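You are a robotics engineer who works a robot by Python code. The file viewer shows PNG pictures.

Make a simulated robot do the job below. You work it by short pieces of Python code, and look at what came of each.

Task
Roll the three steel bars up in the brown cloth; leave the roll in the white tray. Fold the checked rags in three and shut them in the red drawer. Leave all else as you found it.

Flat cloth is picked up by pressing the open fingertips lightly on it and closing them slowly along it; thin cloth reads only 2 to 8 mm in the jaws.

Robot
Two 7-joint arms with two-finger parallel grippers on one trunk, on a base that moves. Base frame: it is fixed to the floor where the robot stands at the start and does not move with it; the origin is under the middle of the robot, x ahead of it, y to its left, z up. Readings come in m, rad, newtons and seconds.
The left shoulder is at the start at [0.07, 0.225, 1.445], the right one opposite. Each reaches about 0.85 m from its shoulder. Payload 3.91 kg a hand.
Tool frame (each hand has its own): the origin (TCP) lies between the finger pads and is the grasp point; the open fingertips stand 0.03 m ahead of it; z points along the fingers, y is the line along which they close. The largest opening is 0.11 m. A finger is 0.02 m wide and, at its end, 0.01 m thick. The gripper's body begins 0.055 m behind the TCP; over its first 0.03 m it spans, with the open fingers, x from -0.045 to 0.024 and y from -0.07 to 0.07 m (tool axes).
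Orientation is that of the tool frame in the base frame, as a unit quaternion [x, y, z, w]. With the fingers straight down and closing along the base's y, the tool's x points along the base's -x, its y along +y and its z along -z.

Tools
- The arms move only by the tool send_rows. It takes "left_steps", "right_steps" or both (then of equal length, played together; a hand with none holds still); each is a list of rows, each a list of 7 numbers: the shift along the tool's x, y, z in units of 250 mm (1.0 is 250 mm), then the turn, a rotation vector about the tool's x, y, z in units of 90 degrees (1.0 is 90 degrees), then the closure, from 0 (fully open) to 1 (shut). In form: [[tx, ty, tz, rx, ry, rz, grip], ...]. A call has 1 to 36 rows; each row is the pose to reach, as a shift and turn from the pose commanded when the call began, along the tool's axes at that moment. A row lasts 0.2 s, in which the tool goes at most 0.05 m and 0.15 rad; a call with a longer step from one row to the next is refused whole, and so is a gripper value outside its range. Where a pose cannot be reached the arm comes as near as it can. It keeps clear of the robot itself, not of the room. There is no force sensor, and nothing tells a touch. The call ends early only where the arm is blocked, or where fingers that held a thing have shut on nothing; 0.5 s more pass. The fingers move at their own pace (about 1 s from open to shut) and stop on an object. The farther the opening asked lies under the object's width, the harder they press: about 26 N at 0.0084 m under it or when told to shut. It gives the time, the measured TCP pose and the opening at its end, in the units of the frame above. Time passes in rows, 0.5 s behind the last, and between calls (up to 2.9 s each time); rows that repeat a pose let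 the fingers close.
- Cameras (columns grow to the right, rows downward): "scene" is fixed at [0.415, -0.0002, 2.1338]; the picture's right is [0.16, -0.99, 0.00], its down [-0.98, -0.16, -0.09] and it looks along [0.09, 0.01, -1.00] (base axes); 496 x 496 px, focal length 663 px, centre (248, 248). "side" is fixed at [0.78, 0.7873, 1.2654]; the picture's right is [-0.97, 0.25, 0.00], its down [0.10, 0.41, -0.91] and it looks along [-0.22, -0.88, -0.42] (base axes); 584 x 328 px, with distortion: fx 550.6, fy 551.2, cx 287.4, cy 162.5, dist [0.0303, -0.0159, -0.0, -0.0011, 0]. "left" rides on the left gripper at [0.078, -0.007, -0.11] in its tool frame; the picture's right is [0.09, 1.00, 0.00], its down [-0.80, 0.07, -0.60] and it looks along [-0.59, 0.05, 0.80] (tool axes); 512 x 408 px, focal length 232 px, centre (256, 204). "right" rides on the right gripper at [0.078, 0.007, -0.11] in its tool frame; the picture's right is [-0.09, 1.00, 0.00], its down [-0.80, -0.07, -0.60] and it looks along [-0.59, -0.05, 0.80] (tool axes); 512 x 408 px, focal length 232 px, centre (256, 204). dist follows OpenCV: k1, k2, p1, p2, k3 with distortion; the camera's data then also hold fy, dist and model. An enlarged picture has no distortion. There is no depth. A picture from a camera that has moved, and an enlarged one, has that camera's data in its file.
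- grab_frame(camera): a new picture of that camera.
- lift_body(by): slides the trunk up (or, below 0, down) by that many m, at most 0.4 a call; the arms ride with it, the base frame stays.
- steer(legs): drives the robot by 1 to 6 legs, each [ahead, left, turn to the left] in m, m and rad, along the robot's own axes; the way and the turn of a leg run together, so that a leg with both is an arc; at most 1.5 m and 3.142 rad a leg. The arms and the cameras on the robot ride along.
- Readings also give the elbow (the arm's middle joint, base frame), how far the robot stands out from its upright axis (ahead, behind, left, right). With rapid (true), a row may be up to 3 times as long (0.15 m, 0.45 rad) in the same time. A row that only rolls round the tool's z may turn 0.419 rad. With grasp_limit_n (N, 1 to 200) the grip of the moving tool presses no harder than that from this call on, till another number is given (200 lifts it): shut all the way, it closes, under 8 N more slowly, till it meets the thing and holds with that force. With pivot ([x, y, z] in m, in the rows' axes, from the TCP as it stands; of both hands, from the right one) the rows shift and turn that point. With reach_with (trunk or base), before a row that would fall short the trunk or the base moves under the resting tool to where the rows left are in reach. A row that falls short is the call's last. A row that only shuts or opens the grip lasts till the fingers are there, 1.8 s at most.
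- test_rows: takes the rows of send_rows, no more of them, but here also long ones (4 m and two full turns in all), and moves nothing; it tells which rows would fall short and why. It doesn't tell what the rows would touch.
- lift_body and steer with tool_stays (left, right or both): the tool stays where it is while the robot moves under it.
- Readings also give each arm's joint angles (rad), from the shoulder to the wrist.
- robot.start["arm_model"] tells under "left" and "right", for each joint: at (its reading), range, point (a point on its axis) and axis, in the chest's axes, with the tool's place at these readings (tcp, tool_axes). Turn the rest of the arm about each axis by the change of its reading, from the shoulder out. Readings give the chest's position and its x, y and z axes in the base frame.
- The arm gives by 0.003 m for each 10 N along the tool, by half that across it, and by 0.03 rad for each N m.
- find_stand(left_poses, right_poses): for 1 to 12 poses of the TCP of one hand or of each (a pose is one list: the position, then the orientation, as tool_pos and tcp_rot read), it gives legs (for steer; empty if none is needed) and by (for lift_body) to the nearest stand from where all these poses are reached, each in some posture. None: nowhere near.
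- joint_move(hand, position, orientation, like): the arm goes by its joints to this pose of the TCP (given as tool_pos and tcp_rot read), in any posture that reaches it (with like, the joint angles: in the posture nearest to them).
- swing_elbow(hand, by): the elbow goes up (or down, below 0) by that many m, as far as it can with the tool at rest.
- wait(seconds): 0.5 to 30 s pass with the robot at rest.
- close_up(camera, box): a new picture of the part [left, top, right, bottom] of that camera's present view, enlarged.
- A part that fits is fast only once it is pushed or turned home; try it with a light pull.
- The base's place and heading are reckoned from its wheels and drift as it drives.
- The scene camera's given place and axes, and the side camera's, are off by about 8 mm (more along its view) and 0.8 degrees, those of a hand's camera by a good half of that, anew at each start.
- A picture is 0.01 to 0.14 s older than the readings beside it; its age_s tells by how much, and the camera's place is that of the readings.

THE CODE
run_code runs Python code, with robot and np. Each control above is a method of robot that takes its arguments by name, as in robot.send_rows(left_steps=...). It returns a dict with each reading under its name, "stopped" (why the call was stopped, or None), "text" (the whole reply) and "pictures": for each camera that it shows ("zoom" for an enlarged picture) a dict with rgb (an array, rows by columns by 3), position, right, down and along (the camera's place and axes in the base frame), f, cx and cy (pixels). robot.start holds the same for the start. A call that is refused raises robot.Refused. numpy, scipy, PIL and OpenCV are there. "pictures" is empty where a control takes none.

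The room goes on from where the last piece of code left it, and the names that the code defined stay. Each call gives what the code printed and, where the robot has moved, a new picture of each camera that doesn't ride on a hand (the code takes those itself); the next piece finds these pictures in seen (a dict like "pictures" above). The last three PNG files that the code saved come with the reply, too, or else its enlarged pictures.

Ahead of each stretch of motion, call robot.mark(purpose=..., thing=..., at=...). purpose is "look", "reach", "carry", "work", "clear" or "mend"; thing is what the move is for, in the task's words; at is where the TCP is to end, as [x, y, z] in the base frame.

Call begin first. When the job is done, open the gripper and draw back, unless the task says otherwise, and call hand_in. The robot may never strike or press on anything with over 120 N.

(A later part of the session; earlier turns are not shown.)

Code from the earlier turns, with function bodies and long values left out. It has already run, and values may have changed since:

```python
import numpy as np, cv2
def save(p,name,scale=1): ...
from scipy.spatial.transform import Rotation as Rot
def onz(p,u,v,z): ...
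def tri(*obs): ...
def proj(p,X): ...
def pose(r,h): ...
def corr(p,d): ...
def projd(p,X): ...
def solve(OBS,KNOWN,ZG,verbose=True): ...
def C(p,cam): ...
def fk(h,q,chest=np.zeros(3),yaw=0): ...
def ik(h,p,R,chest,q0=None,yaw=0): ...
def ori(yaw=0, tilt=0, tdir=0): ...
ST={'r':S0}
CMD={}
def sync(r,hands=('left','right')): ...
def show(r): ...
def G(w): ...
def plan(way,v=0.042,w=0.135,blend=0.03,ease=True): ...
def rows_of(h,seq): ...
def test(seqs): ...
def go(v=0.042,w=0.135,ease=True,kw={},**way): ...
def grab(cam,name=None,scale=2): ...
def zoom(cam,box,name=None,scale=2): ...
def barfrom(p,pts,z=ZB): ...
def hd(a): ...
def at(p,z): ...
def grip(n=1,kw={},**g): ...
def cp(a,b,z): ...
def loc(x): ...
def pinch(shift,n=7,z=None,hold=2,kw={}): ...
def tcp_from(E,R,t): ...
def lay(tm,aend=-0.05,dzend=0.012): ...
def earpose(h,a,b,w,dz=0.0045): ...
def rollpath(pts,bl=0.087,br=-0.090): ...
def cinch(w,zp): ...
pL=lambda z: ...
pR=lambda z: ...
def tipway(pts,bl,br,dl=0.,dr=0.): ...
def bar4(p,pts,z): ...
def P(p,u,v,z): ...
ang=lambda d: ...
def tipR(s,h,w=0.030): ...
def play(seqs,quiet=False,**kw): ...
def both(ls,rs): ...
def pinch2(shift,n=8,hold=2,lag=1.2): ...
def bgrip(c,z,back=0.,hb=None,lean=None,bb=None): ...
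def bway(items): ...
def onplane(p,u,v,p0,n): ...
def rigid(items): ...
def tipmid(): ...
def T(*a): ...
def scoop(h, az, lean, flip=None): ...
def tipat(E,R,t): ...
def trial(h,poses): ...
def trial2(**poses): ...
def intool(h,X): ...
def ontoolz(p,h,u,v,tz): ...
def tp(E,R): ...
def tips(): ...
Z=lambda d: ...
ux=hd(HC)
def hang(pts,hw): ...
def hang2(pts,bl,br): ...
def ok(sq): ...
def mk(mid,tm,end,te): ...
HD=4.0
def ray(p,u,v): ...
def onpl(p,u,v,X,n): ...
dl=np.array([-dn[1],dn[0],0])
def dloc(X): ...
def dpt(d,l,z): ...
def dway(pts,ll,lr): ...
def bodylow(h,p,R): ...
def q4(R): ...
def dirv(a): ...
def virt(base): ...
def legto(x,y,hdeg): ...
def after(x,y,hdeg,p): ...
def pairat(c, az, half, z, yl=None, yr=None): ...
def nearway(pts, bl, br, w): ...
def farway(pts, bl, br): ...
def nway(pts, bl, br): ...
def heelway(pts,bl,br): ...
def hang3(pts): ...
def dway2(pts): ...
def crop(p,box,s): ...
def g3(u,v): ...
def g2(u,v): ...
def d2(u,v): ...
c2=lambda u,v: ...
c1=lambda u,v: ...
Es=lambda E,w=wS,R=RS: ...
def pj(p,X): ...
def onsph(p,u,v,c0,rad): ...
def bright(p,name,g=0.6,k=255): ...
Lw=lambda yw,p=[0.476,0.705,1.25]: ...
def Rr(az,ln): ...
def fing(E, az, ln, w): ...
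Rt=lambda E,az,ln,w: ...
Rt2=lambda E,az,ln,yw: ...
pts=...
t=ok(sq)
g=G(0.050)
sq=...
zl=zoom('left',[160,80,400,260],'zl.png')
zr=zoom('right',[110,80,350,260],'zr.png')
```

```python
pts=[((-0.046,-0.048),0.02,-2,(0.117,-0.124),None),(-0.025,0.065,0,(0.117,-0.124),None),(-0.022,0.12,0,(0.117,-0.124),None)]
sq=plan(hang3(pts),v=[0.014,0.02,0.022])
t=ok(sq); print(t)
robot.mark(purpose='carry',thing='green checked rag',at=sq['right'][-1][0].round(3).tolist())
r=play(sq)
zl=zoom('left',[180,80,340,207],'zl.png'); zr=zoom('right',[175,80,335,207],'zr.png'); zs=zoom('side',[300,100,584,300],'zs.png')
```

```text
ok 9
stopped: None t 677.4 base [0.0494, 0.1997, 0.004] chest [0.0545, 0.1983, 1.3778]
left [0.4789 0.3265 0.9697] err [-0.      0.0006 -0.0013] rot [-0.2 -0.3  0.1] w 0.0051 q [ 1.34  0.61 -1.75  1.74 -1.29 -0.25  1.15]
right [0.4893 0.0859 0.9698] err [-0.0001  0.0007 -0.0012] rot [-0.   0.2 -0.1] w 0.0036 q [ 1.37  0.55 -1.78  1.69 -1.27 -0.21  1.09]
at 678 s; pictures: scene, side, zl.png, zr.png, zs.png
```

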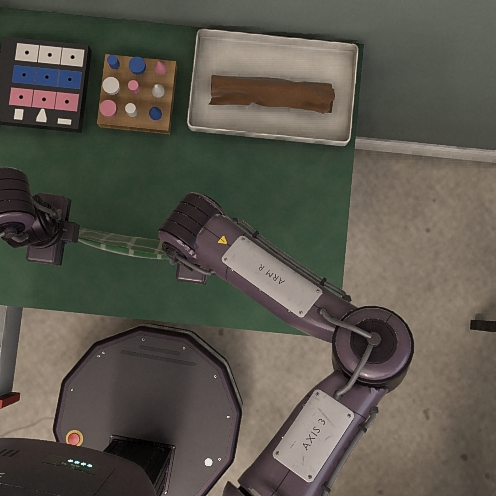

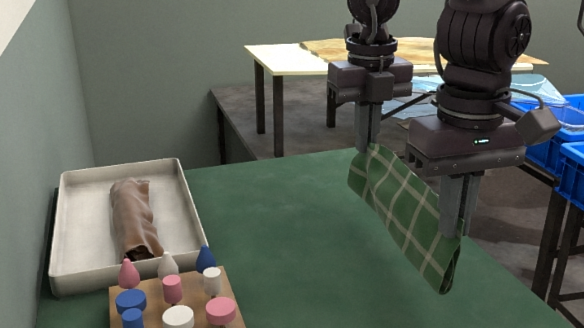

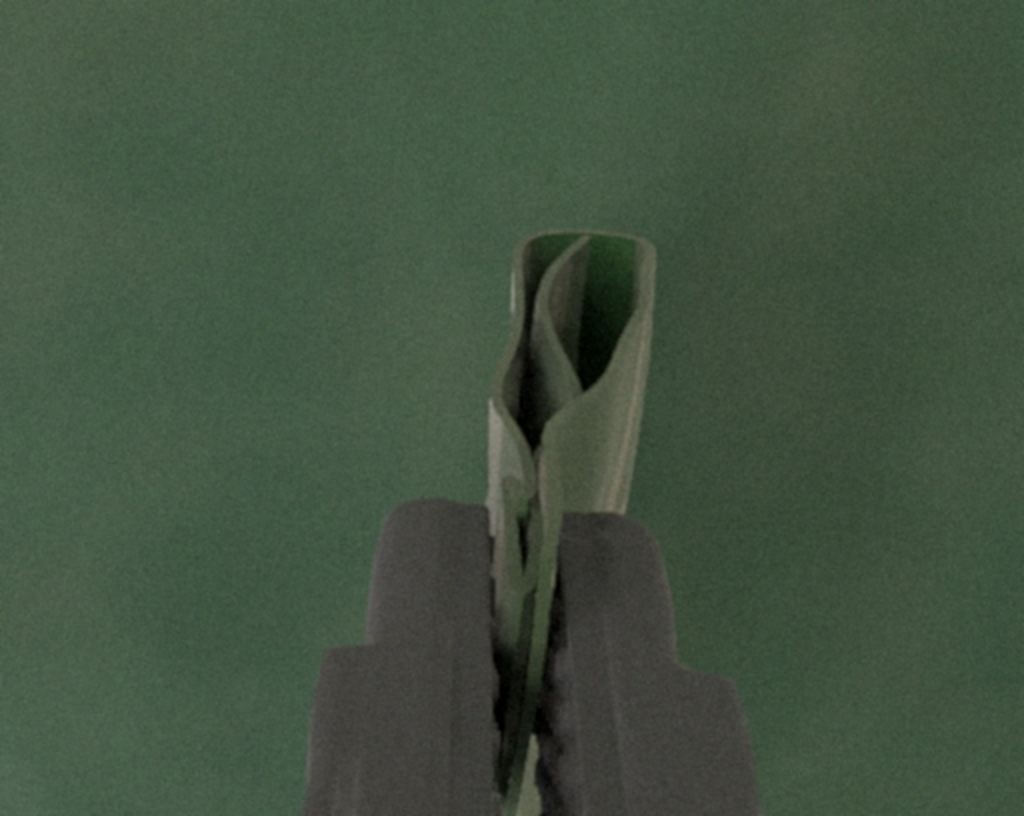

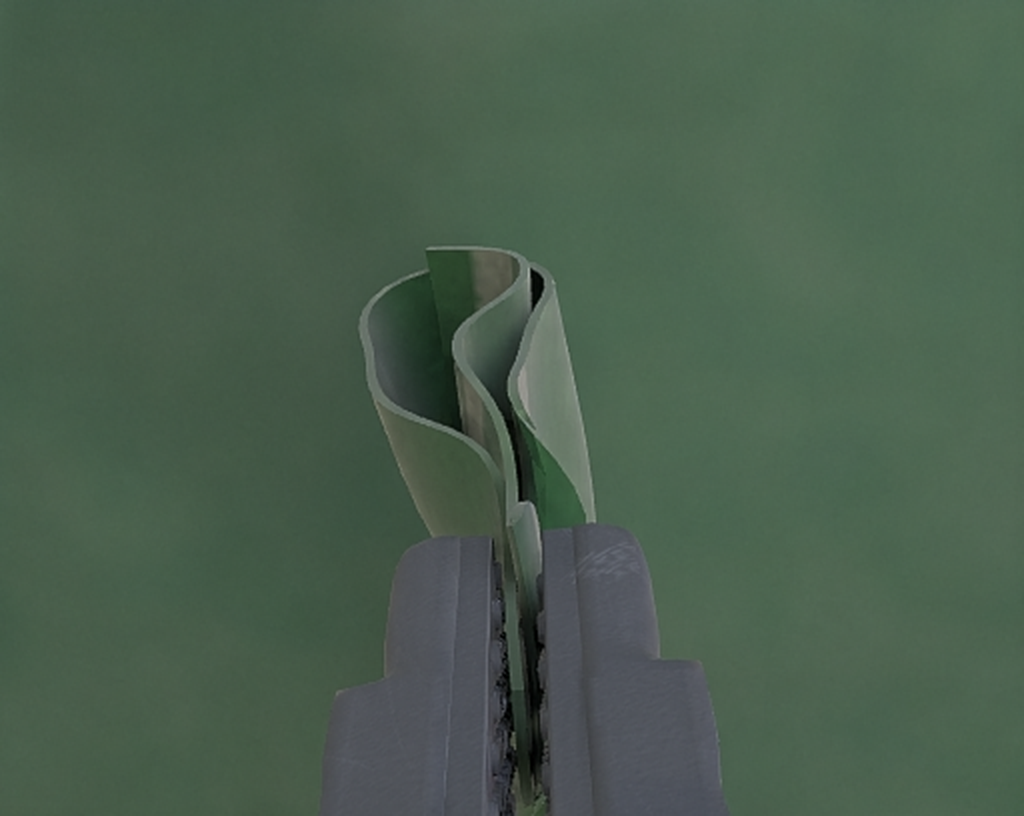

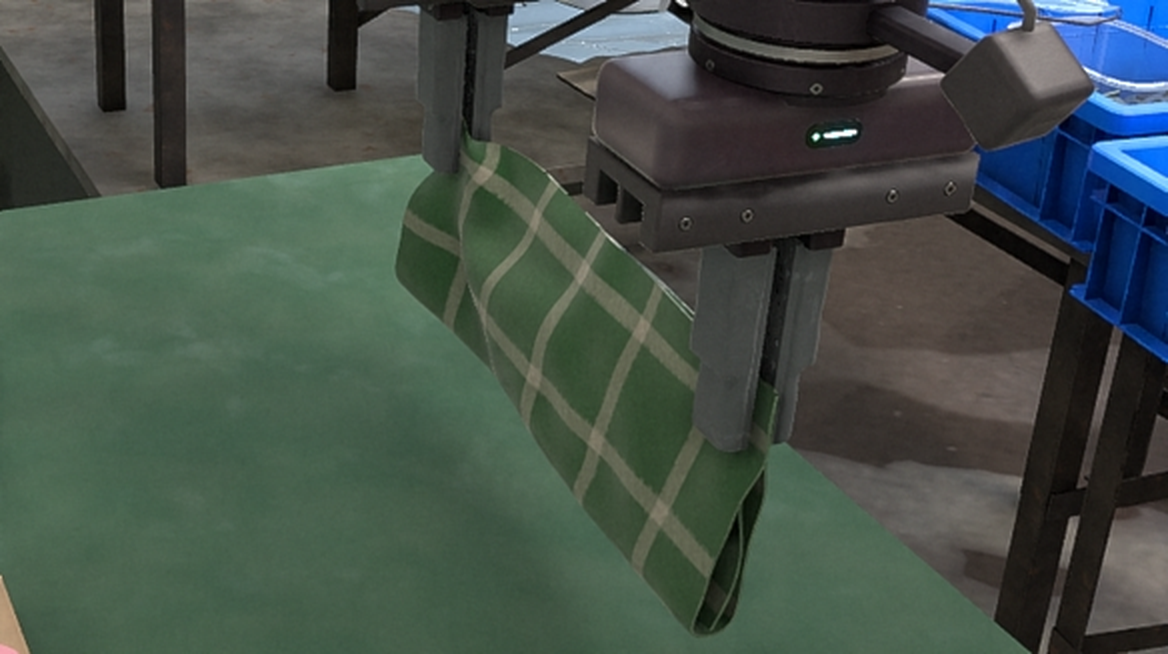

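```python
for a,b in (((zs,706,636),(zl,590,232)),((zs,410,280),(zr,420,272))):
    X,res=T(a,b); print(loc(X).round(4),res)
b0=np.array(ST['r']['robot x, y, heading']); hd=np.degrees(b0[2])+1.5
m=tipmid(); tgt=dpt(-0.048,-0.006,0)
off=Rot.from_euler('z',np.radians(1.5)).apply([m[0]-b0[0],m[1]-b0[1],0])
BS=(tgt[0]-off[0],tgt[1]-off[1],hd); print(BS, legto(*BS), dloc(after(*BS,m)).round(4))
```

```text
[-0.0112  0.1331  0.873 ] [0.0015, 0.0015]
[-0.0129 -0.14    0.8765] [0.0031, 0.0031]
(np.float64(-0.17013618613866344), np.float64(0.6604435565123802), np.float64(1.7291831180523294)) [-0.21163646112380835, 0.46444122155891343, 0.026179938779914945] [-0.048 -0.006  0.941]
at 678 s; pictures: none, as the robot has not moved
```

```python
robot.mark(purpose='carry',thing='green checked rag',at=after(*BS,CMD['right'][0]).round(3).tolist())
r=robot.steer(legs=[legto(*BS)]); sync(r); print(r['stopped'],r['robot x, y, heading'],r['left_gripper_width'],r['right_gripper_width'],{h:dloc(t).round(4) for h,t in tips().items()})
pl=grab('left','l.png'); pr=grab('right','r.png')
```

```text
None [-0.1804, 0.6726, 0.035] 0.0051 0.0036 {'left': array([-0.055 ,  0.1246,  0.9391]), 'right': array([-0.0543, -0.1161,  0.9388])}
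at 682 s; pictures: scene, side, l.png, r.png
```

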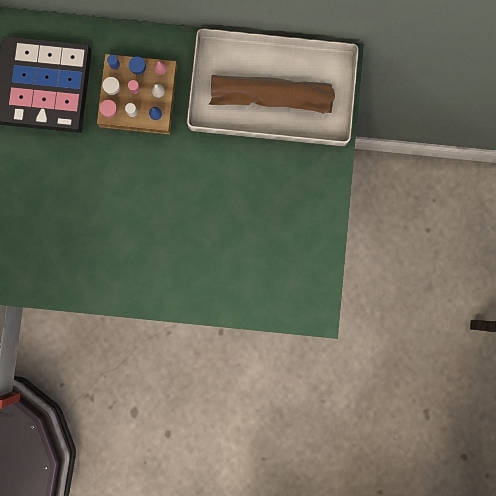

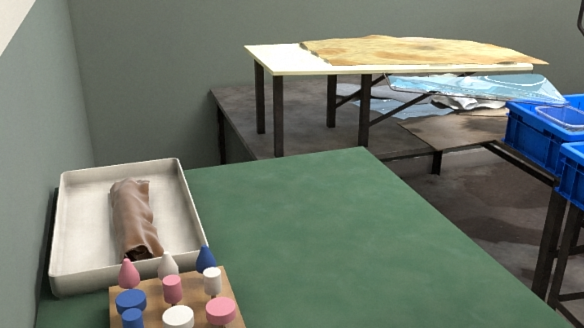

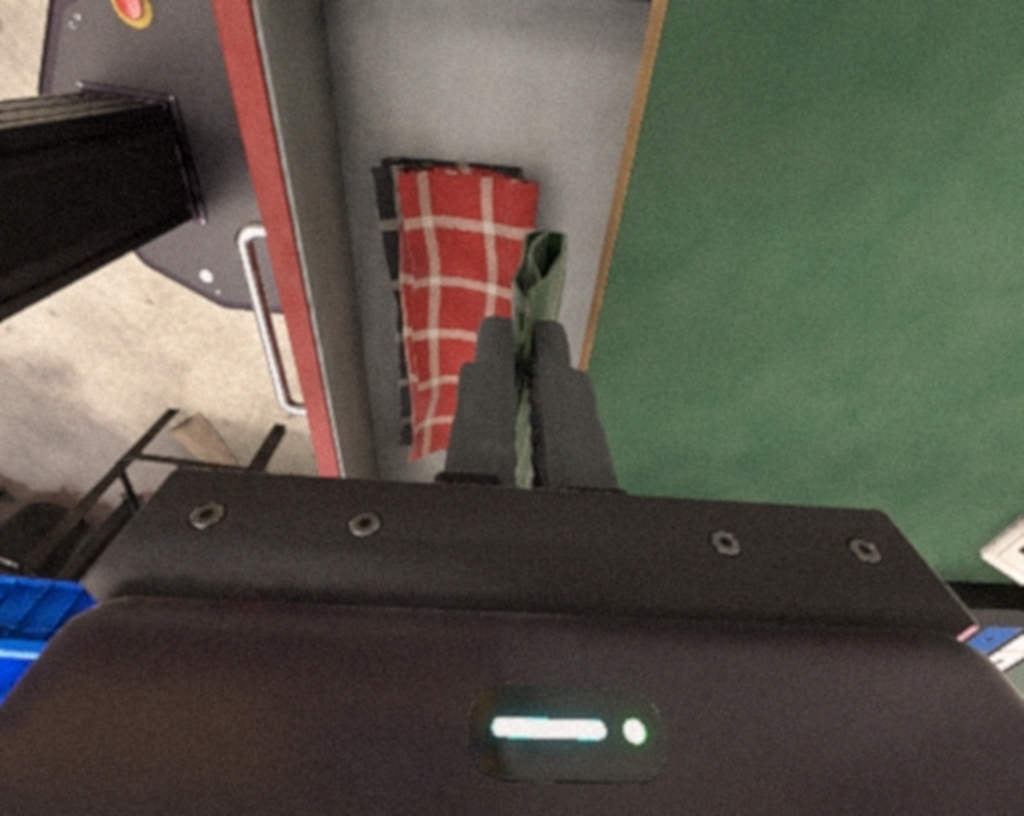

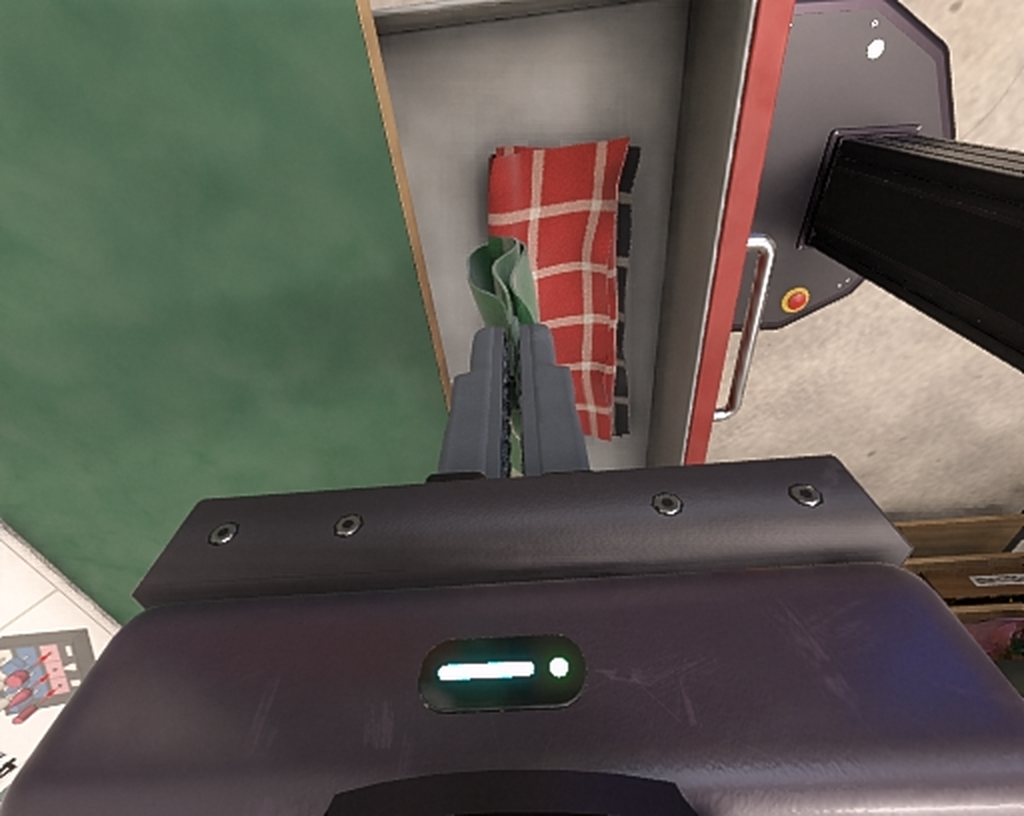

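```python
print('table edge',[dloc(P(pl,u,v,0.82)).round(4) for u,v in ((668,2),(590,365))],[dloc(P(pr,u,v,0.82)).round(4) for u,v in ((356,2),(447,405))])
print('front inner',[dloc(P(pl,u,v,0.785)).round(4) for u,v in ((252,2),(346,474))],[dloc(P(pr,u,v,0.785)).round(4) for u,v in ((752,2),(683,462))])
for nm,a,b in (('red near L',(395,170),(611,439)),('red near R',(410,461),(628,137)),('X',(427,222),(591,408)),('X2',(433,335),(596,322)),('X3',(434,385),(597,268)),('handle',(247,232),(732,415)),('handle2',(290,410),(768,243))):
    X,res=T((pl,)+a,(pr,)+b); print(nm,dloc(X).round(4),res)
print('red far',dloc(P(pl,539,184,0.715)).round(4),dloc(P(pr,489,156,0.712)).round(4))
```

```text
table edge [array([-0.0032,  0.2234,  0.82  ]), array([-0.0013,  0.0484,  0.82  ])] [array([ 0.0012, -0.2207,  0.82  ]), array([-0.0004, -0.0091,  0.82  ])]
front inner [array([-0.1879,  0.2086,  0.785 ]), array([-0.1812, -0.1005,  0.785 ])] [array([-0.1796, -0.2071,  0.785 ]), array([-0.1845,  0.0951,  0.785 ])]
red near L [-0.139   0.1288  0.7098] [0.002, 0.002]
red near R [-0.1389 -0.1468  0.716 ] [0.0009, 0.0009]
X [-0.1188  0.0929  0.701 ] [0.0017, 0.0017]
X2 [-0.1184 -0.0036  0.7026] [0.0019, 0.0019]
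X3 [-0.1175 -0.0543  0.7073] [0.0022, 0.0022]
handle [-0.2412  0.0849  0.7381] [0.0006, 0.0006]
handle2 [-0.2398 -0.0722  0.7371] [0.001, 0.001]
red far [-0.0393  0.1302  0.715 ] [-0.042  -0.1435  0.712 ]
at 682 s; pictures: none, as the robot has not moved
```

```python
LL=(0.113,-0.128)
pts=[(-0.054,0.84,-1,LL,None),(-0.048,0.790,-2,LL,None),(-0.049,0.773,-3,LL,None),(-0.068,0.756,-4,LL,None),(-0.092,0.742,-6,LL,None),((-0.108,-0.106),0.735,-7,LL,None)]
sq=plan(dway2(pts),v=[0.03,0.02,0.012,0.012,0.012,0.01])
t=ok(sq); print(t)
for p,R,g in sq['left'][3::2]+sq['left'][-1:]: print([b.round(3)[[0,2]] for b in bodylow('left',p,R)])
if t.startswith('ok'):
    robot.mark(purpose='carry',thing='green checked rag',at=sq['right'][-1][0].round(3).tolist())
    r=play(sq)
    zl=zoom('left',[150,70,410,277],'zl.png'); zr=zoom('right',[100,70,360,277],'zr.png')
```

```text
ok 16
[array([0.015, 0.938]), array([-0.125,  0.936])]
[array([0.017, 0.896]), array([-0.123,  0.892])]
[array([0.017, 0.867]), array([-0.123,  0.86 ])]
[array([0.002, 0.851]), array([-0.137,  0.842])]
[array([-0.018,  0.84 ]), array([-0.158,  0.827])]
[array([-0.039,  0.831]), array([-0.178,  0.816])]
[array([-0.049,  0.828]), array([-0.188,  0.811])]
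[array([-0.049,  0.828]), array([-0.188,  0.811])]
stopped: None t 686.2 base [-0.1806, 0.673, 0.035] chest [-0.1743, 0.668, 1.3774]
left [0.192  0.793  0.7658] err [-0.0005  0.0011  0.001 ] rot [ 0.1  0.2 -0. ] w 0.0051 q [ 0.97  0.44 -1.99  1.4  -0.72 -0.52  0.91]
right [0.2108 0.5529 0.7652] err [-0.0005  0.0012  0.0004] rot [ 0.1 -0.1 -0.1] w 0.0036 q [ 0.98  0.48 -2.    1.4  -0.68 -0.49  0.8 ]
at 686 s; pictures: scene, side, zl.png, zr.png
```

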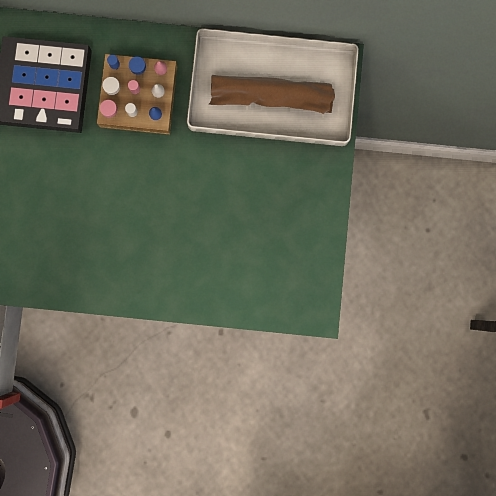

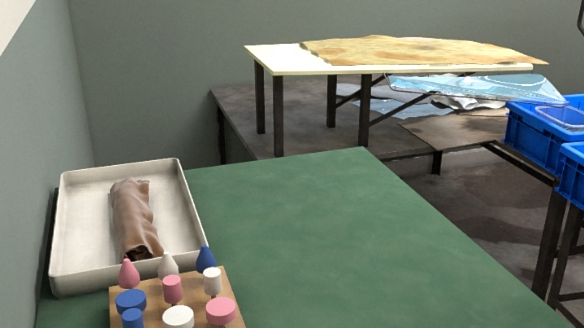

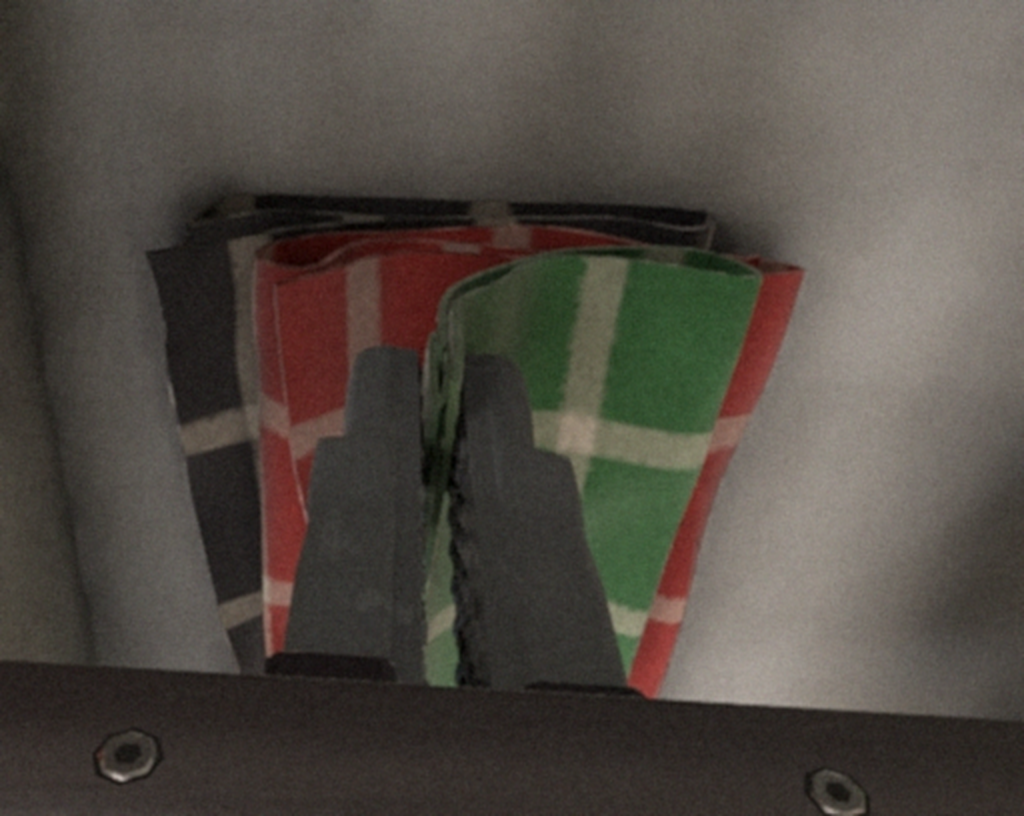

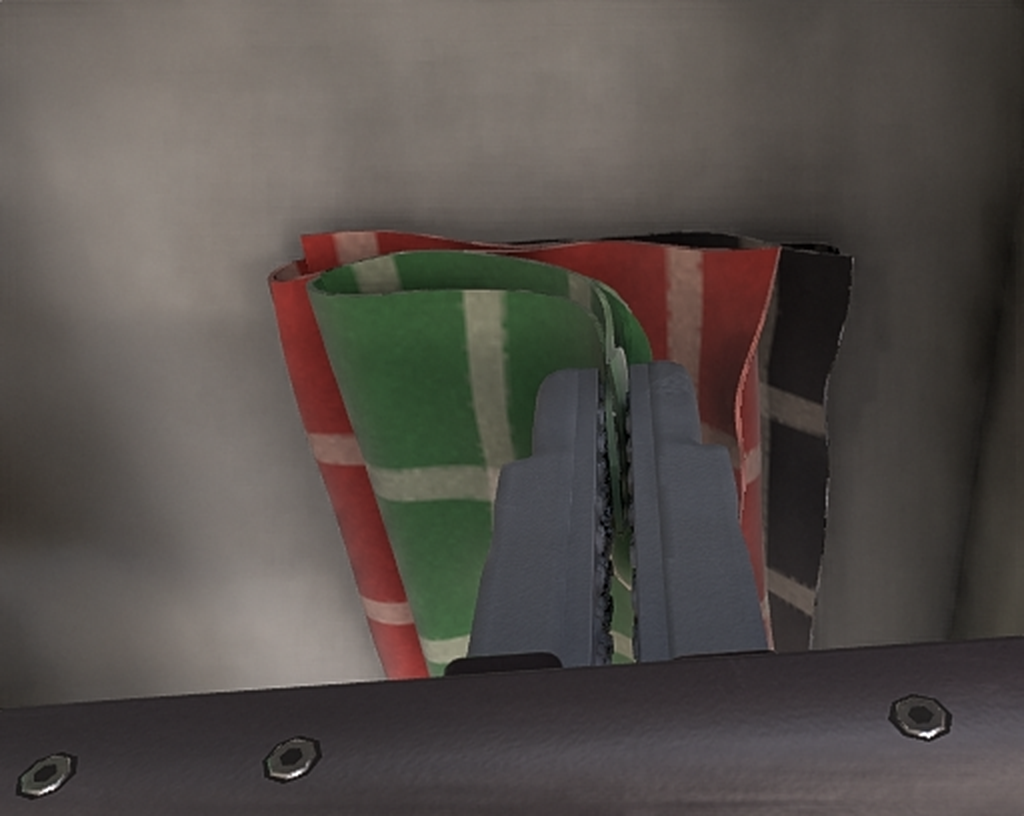

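```python
g=G(0.024)
pts=[(-0.114,0.735,-7,LL,g),(-0.138,0.735,-5,LL,g),(-0.137,0.755,-3,LL,g),(-0.125,0.795,0,LL,g)]
sq=plan(dway2(pts),v=[0.006,0.009,0.012,0.02])
sq={h:[(CMD[h][0],CMD[h][1],g)]+[(p,R,g) for p,R,gg in sq[h]] for h in sq}
t=ok(sq); print(t)
if t.startswith('ok'):
    robot.mark(purpose='clear',thing='green checked rag',at=sq['right'][-1][0].round(3).tolist())
    r=play(sq)
    zl=zoom('left',[170,60,410,251],'zl.png'); zr=zoom('right',[100,60,340,251],'zr.png')
```

```text
ok 11
stopped: None t 689.5 base [-0.1806, 0.673, 0.035] chest [-0.1742, 0.6679, 1.3769]
left [0.1786 0.7921 0.8262] err [-0.0006  0.0011  0.0012] rot [-0.3 -0.3 -0. ] w 0.0241 q [ 1.06  0.52 -1.91  1.59 -0.96 -0.45  1.04]
right [0.1952 0.5516 0.8259] err [-0.0008  0.001   0.0009] rot [-0.1 -0.2 -0.2] w 0.0236 q [ 1.08  0.55 -1.93  1.58 -0.94 -0.43  0.94]
at 690 s; pictures: scene, side, zl.png, zr.png
```

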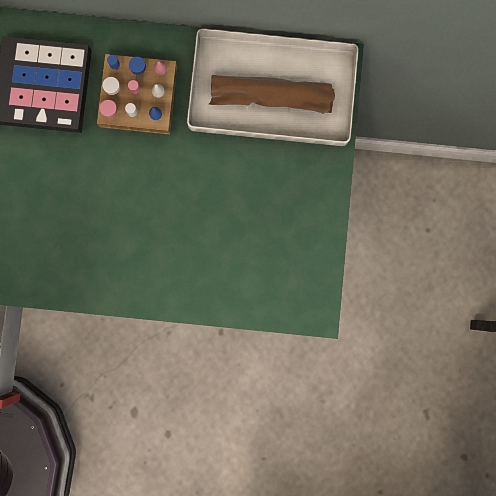

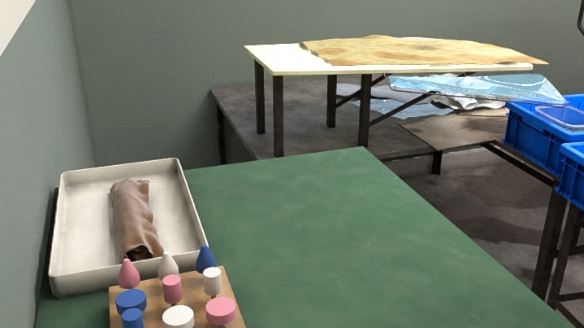

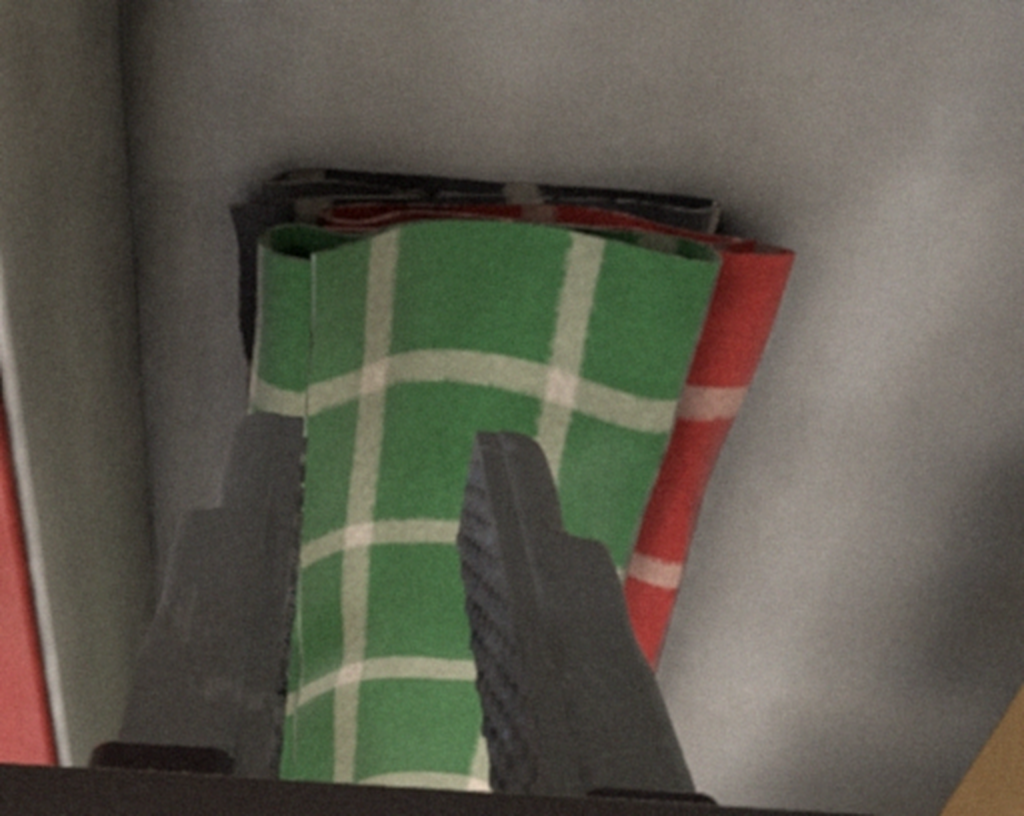

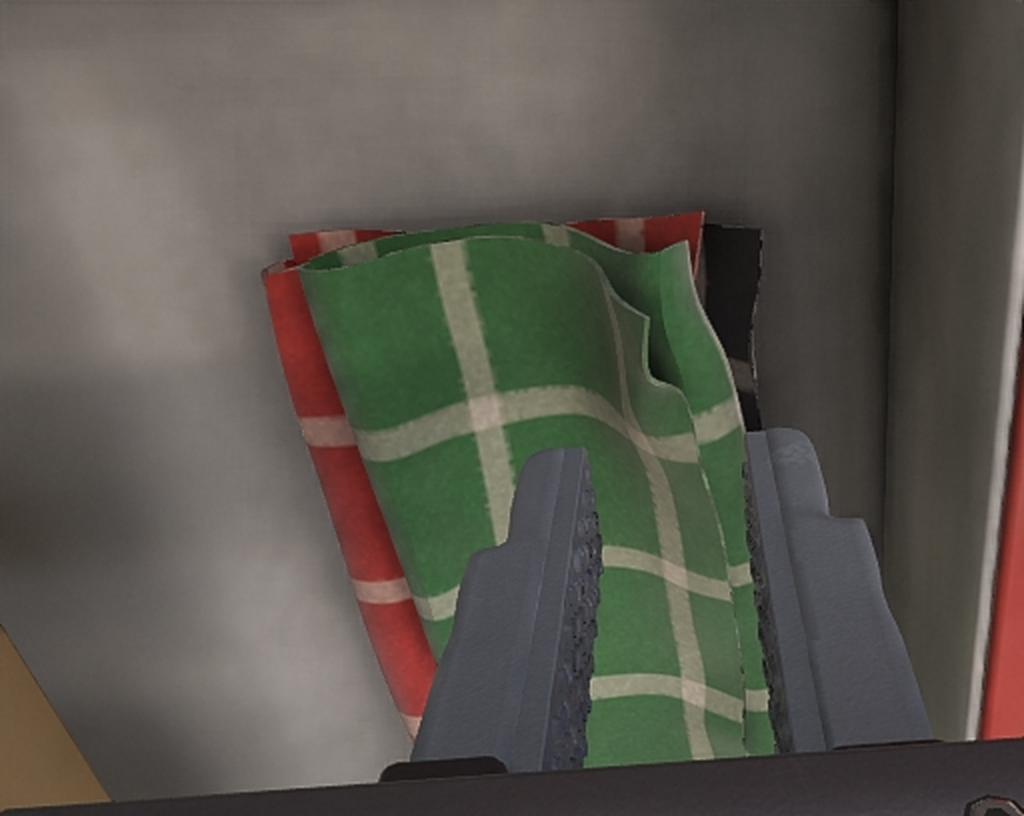

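```python
for nm,u,v in (('flap corner',648,318),('low corner',688,241),('bend',592,256),('far',302,268),('st',447,242),('edge35',695,445),('crease35',737,412)):
    print(nm,[dloc(onpl(zr,u,v,dpt(0,l,0),dl)).round(4) for l in ((-0.141,-0.137) if '35' not in nm else (-0.103,-0.099))])
for nm,u,v in (('flap corner',313,254),('crease',260,243),('far',722,255),('mid',480,221)):
    print('L',nm,[dloc(onpl(zl,u,v,dpt(0,l,0),dl)).round(4) for l in (0.131,0.127)])
z5=zoom('right',[215,95,305,185],'z5.png'); pl=grab('left','l.png')
```

```text
flap corner [array([-0.1234, -0.141 ,  0.7541]), array([-0.1228, -0.137 ,  0.7429])]
low corner [array([-0.1317, -0.141 ,  0.7072]), array([-0.1315, -0.137 ,  0.6931])]
bend [array([-0.1101, -0.141 ,  0.7114]), array([-0.1087, -0.137 ,  0.6975])]
far [array([-0.0396, -0.141 ,  0.6979]), array([-0.0339, -0.137 ,  0.6832])]
st [array([-0.073, -0.141,  0.688]), array([-0.0692, -0.137 ,  0.6727])]
edge35 [array([-0.1297, -0.103 ,  0.7323]), array([-0.1295, -0.099 ,  0.7243])]
crease35 [array([-0.1401, -0.103 ,  0.7169]), array([-0.1403, -0.099 ,  0.7084])]
L flap corner [array([-0.1396,  0.131 ,  0.7461]), array([-0.1399,  0.127 ,  0.7333])]
L crease [array([-0.1495,  0.131 ,  0.7425]), array([-0.1505,  0.127 ,  0.7293])]
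L far [array([-0.0569,  0.131 ,  0.7234]), array([-0.0514,  0.127 ,  0.7089])]
L mid [array([-0.106 ,  0.131 ,  0.7146]), array([-0.104 ,  0.127 ,  0.6995])]
at 690 s; pictures: z5.png, l.png
```

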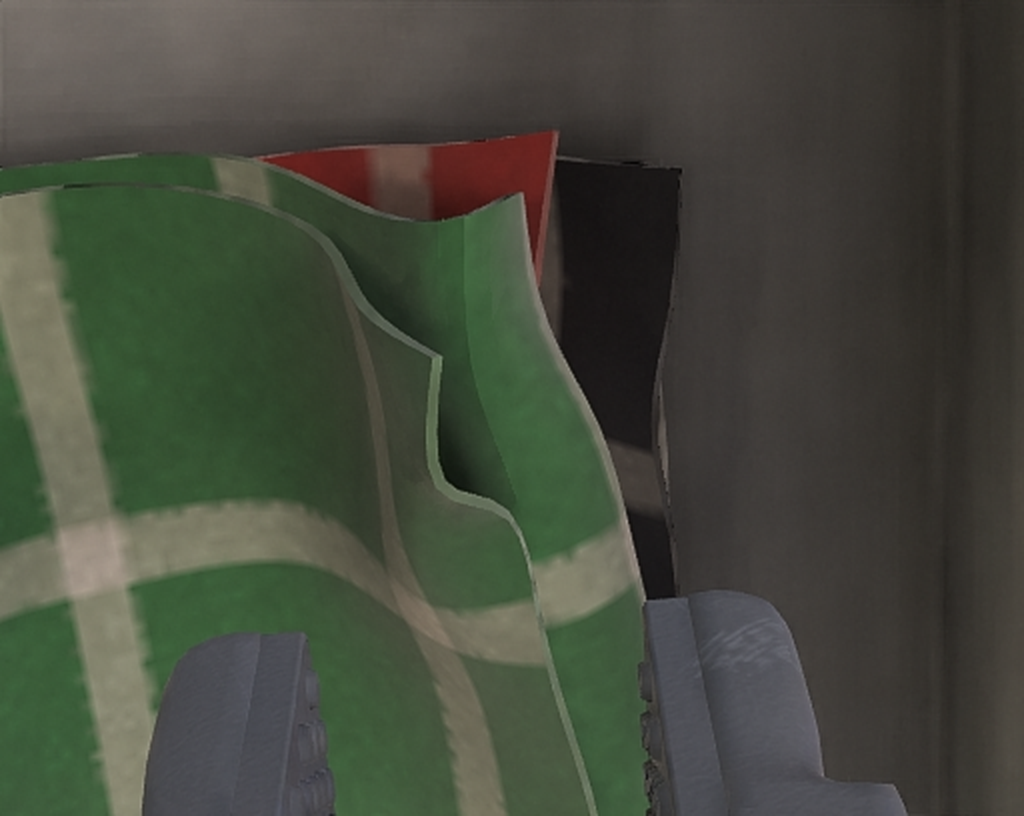

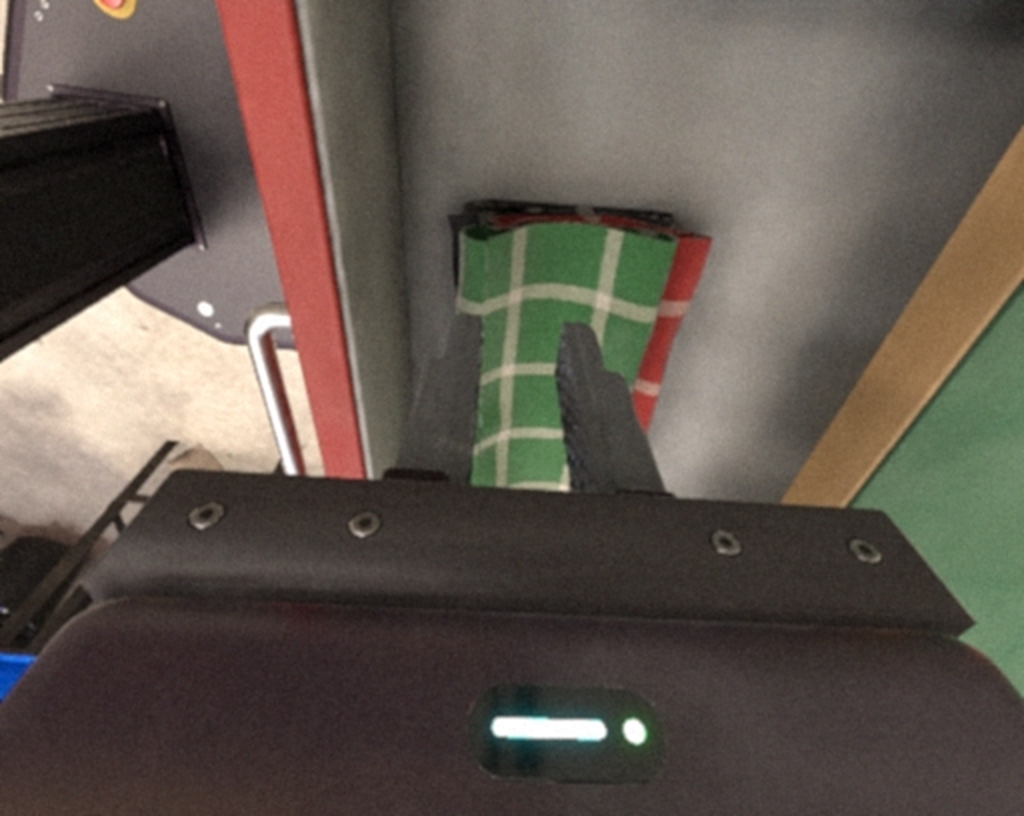

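```python
g=G(0.003); LS=(0.112,-0.126)
pts=[((-0.108,-0.092),0.765,-3,LS,g),((-0.108,-0.094),0.735,-3,LS,g),((-0.120,-0.112),0.725,0,LS,g),((-0.132,-0.130),0.720,3,LS,g),((-0.133,-0.132),0.708,4,LS,g),((-0.133,-0.132),0.708,4,LS,g),((-0.133,-0.132),0.75,2,LS,g),((-0.135,-0.132),0.815,0,LS,g)]
sq=plan(dway2(pts),v=[0.022,0.016,0.011,0.011,0.007,0.01,0.018,0.026])
sq={h:[(p,R,g) for p,R,_ in sq[h]] for h in sq}
t=ok(sq); print(t)
for p,R,_ in sq['right']: print(dloc(p+R.apply([0,0,0.03])).round(3)[[0,2]],[b.round(3)[[0,2]] for b in bodylow('right',p,R)])
```

```text
ok 16
[-0.12  0.79] [array([-0.191,  0.875]), array([-0.051,  0.876])]
[-0.107  0.779] [array([-0.179,  0.862]), array([-0.039,  0.866])]
[-0.096  0.763] [array([-0.17 ,  0.845]), array([-0.03 ,  0.852])]
[-0.093  0.748] [array([-0.168,  0.829]), array([-0.028,  0.836])]
[-0.098  0.736] [array([-0.171,  0.818]), array([-0.031,  0.823])]
[-0.106  0.728] [array([-0.178,  0.812]), array([-0.038,  0.814])]
[-0.117  0.724] [array([-0.186,  0.81 ]), array([-0.046,  0.808])]
[-0.126  0.72 ] [array([-0.193,  0.808]), array([-0.053,  0.802])]
[-0.131  0.714] [array([-0.196,  0.803]), array([-0.056,  0.795])]
[-0.132  0.712] [array([-0.196,  0.802]), array([-0.056,  0.793])]
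[-0.132  0.722] [array([-0.197,  0.811]), array([-0.057,  0.803])]
[-0.132  0.74 ] [array([-0.198,  0.828]), array([-0.058,  0.822])]
[-0.132  0.762] [array([-0.2  ,  0.849]), array([-0.06 ,  0.845])]
[-0.132  0.787] [array([-0.201,  0.873]), array([-0.061,  0.871])]
[-0.132  0.807] [array([-0.202,  0.892]), array([-0.062,  0.892])]
[-0.132  0.815] [array([-0.202,  0.9  ]), array([-0.062,  0.9  ])]
at 690 s; pictures: scene, side
```

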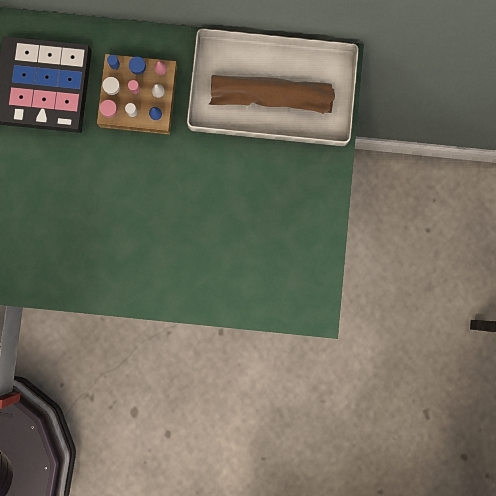

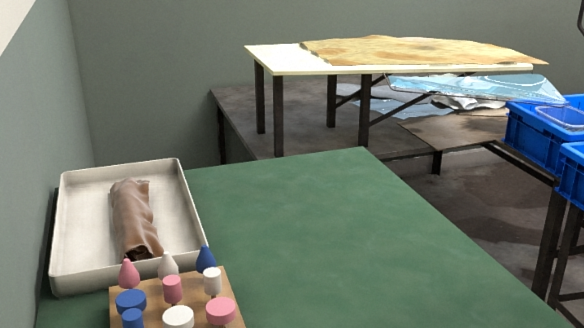

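```python
low=dway2([((-0.133,-0.132),0.707,4,LS,g)])
sq={h:sq[h][:9]+[low[h][0]]*2+sq[h][10:] for h in sq}
robot.mark(purpose='work',thing='green checked rag',at=low['right'][0][0].round(3).tolist())
r=play(sq)
zl=zoom('left',[170,60,410,251],'zl.png'); zr=zoom('right',[100,60,340,251],'zr.png')
```

```text
stopped: None t 693.5 base [-0.1806, 0.673, 0.035] chest [-0.1741, 0.6681, 1.3784]
left [0.1699 0.7903 0.8459] err [0.0006 0.001  0.0009] rot [-0.2 -0.   0.1] w 0.002 q [ 1.07  0.55 -1.87  1.66 -1.02 -0.48  1.08]
right [0.1889 0.5533 0.8461] err [-0.      0.0012  0.0011] rot [ 0.2  0.  -0.1] w 0.0032 q [ 1.11  0.58 -1.91  1.66 -0.99 -0.43  0.98]
at 693 s; pictures: scene, side, zl.png, zr.png
```

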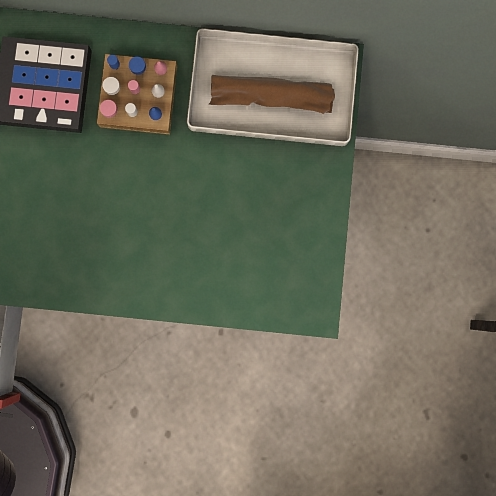

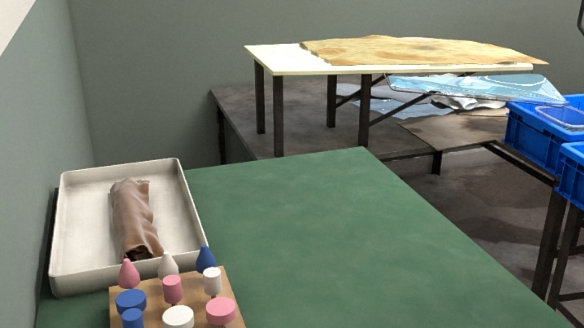

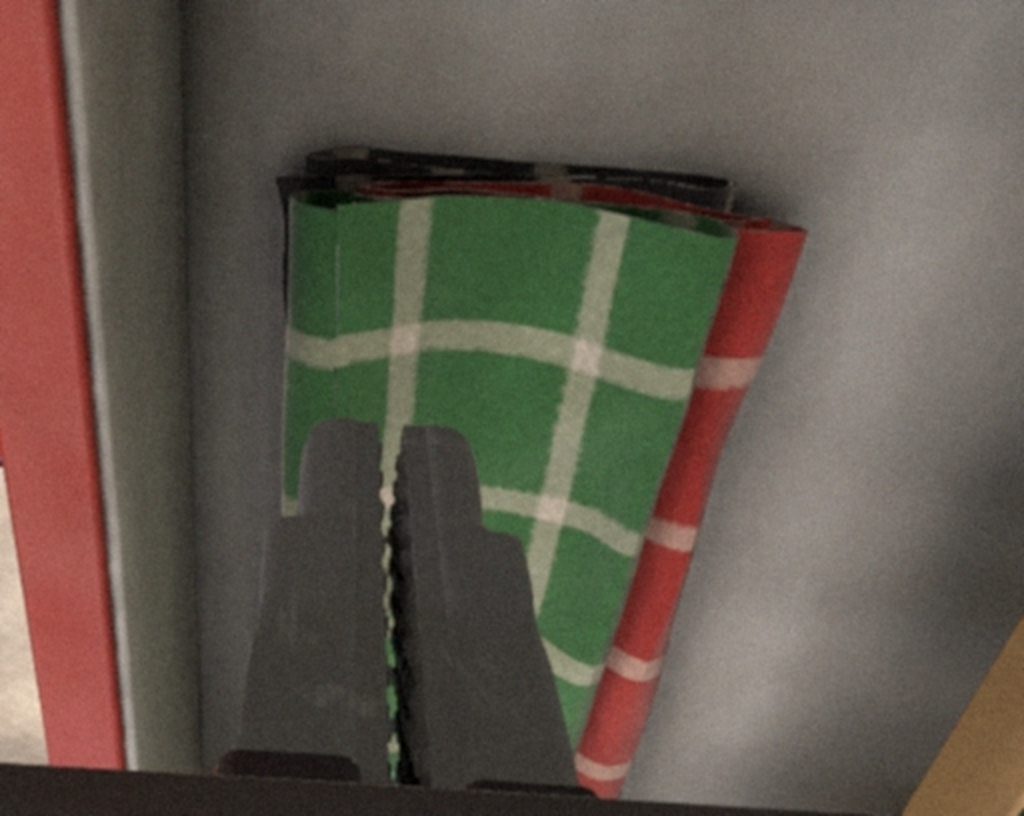

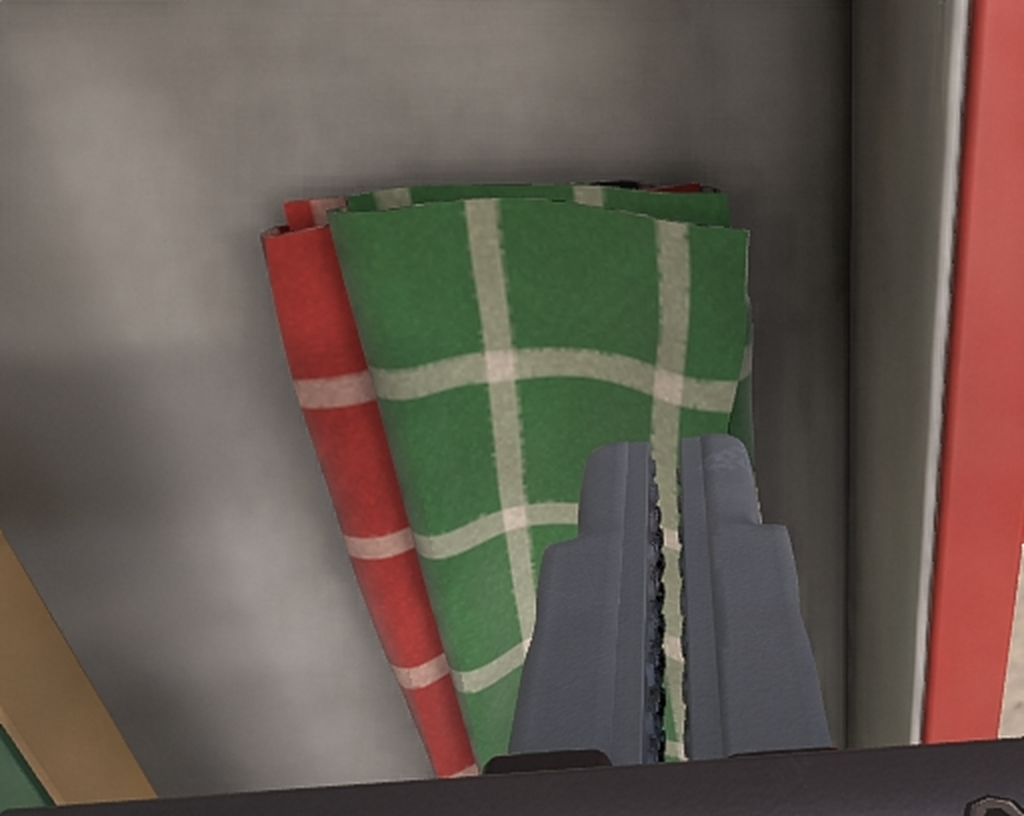

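```python
pl=grab('left','l.png'); pr=grab('right','r.png')
print('outer',[dloc(P(zl,u,v,0.785)).round(4) for u,v in ((0,440),(47,762))],dloc(P(zr,1000,735,0.785)).round(4))
print('inner red',[dloc(P(zl,u,v,0.785)).round(4) for u,v in ((60,2),(124,765))],[dloc(P(zr,u,v,0.785)).round(4) for u,v in ((974,2),(924,740))])
def Lp(d,l,z,ti,g=None):
    R=ori(-90+HD,ti,HD); return (tp(dpt(d,l,z),R),R,g)
for ti in (-45,-38):
    way={'left':[Lp(-0.19,0.085,0.83,-15),Lp(-0.235,0.055,0.805,ti*0.75),Lp(-0.232,0.04,0.754,ti),Lp(-0.21,0.04,0.752,ti),Lp(-0.02,0.04,0.752,ti),Lp(0.0,0.04,0.752,ti)]}
    sq=plan(way,v=[0.03,0.03,0.025,0.015,0.03,0.008]); print(ti,ok(sq))
```

```text
outer [array([-0.2034,  0.0976,  0.785 ]), array([-0.2034,  0.0144,  0.785 ])] [-0.2029 -0.0341  0.785 ]
inner red [array([-0.1858,  0.1678,  0.785 ]), array([-0.1856,  0.015 ,  0.785 ])] [array([-0.1834, -0.1852,  0.785 ]), array([-0.185 , -0.0342,  0.785 ])]
-45 ok 20
-38 ok 19
at 693 s; pictures: scene, side, l.png, r.png
```

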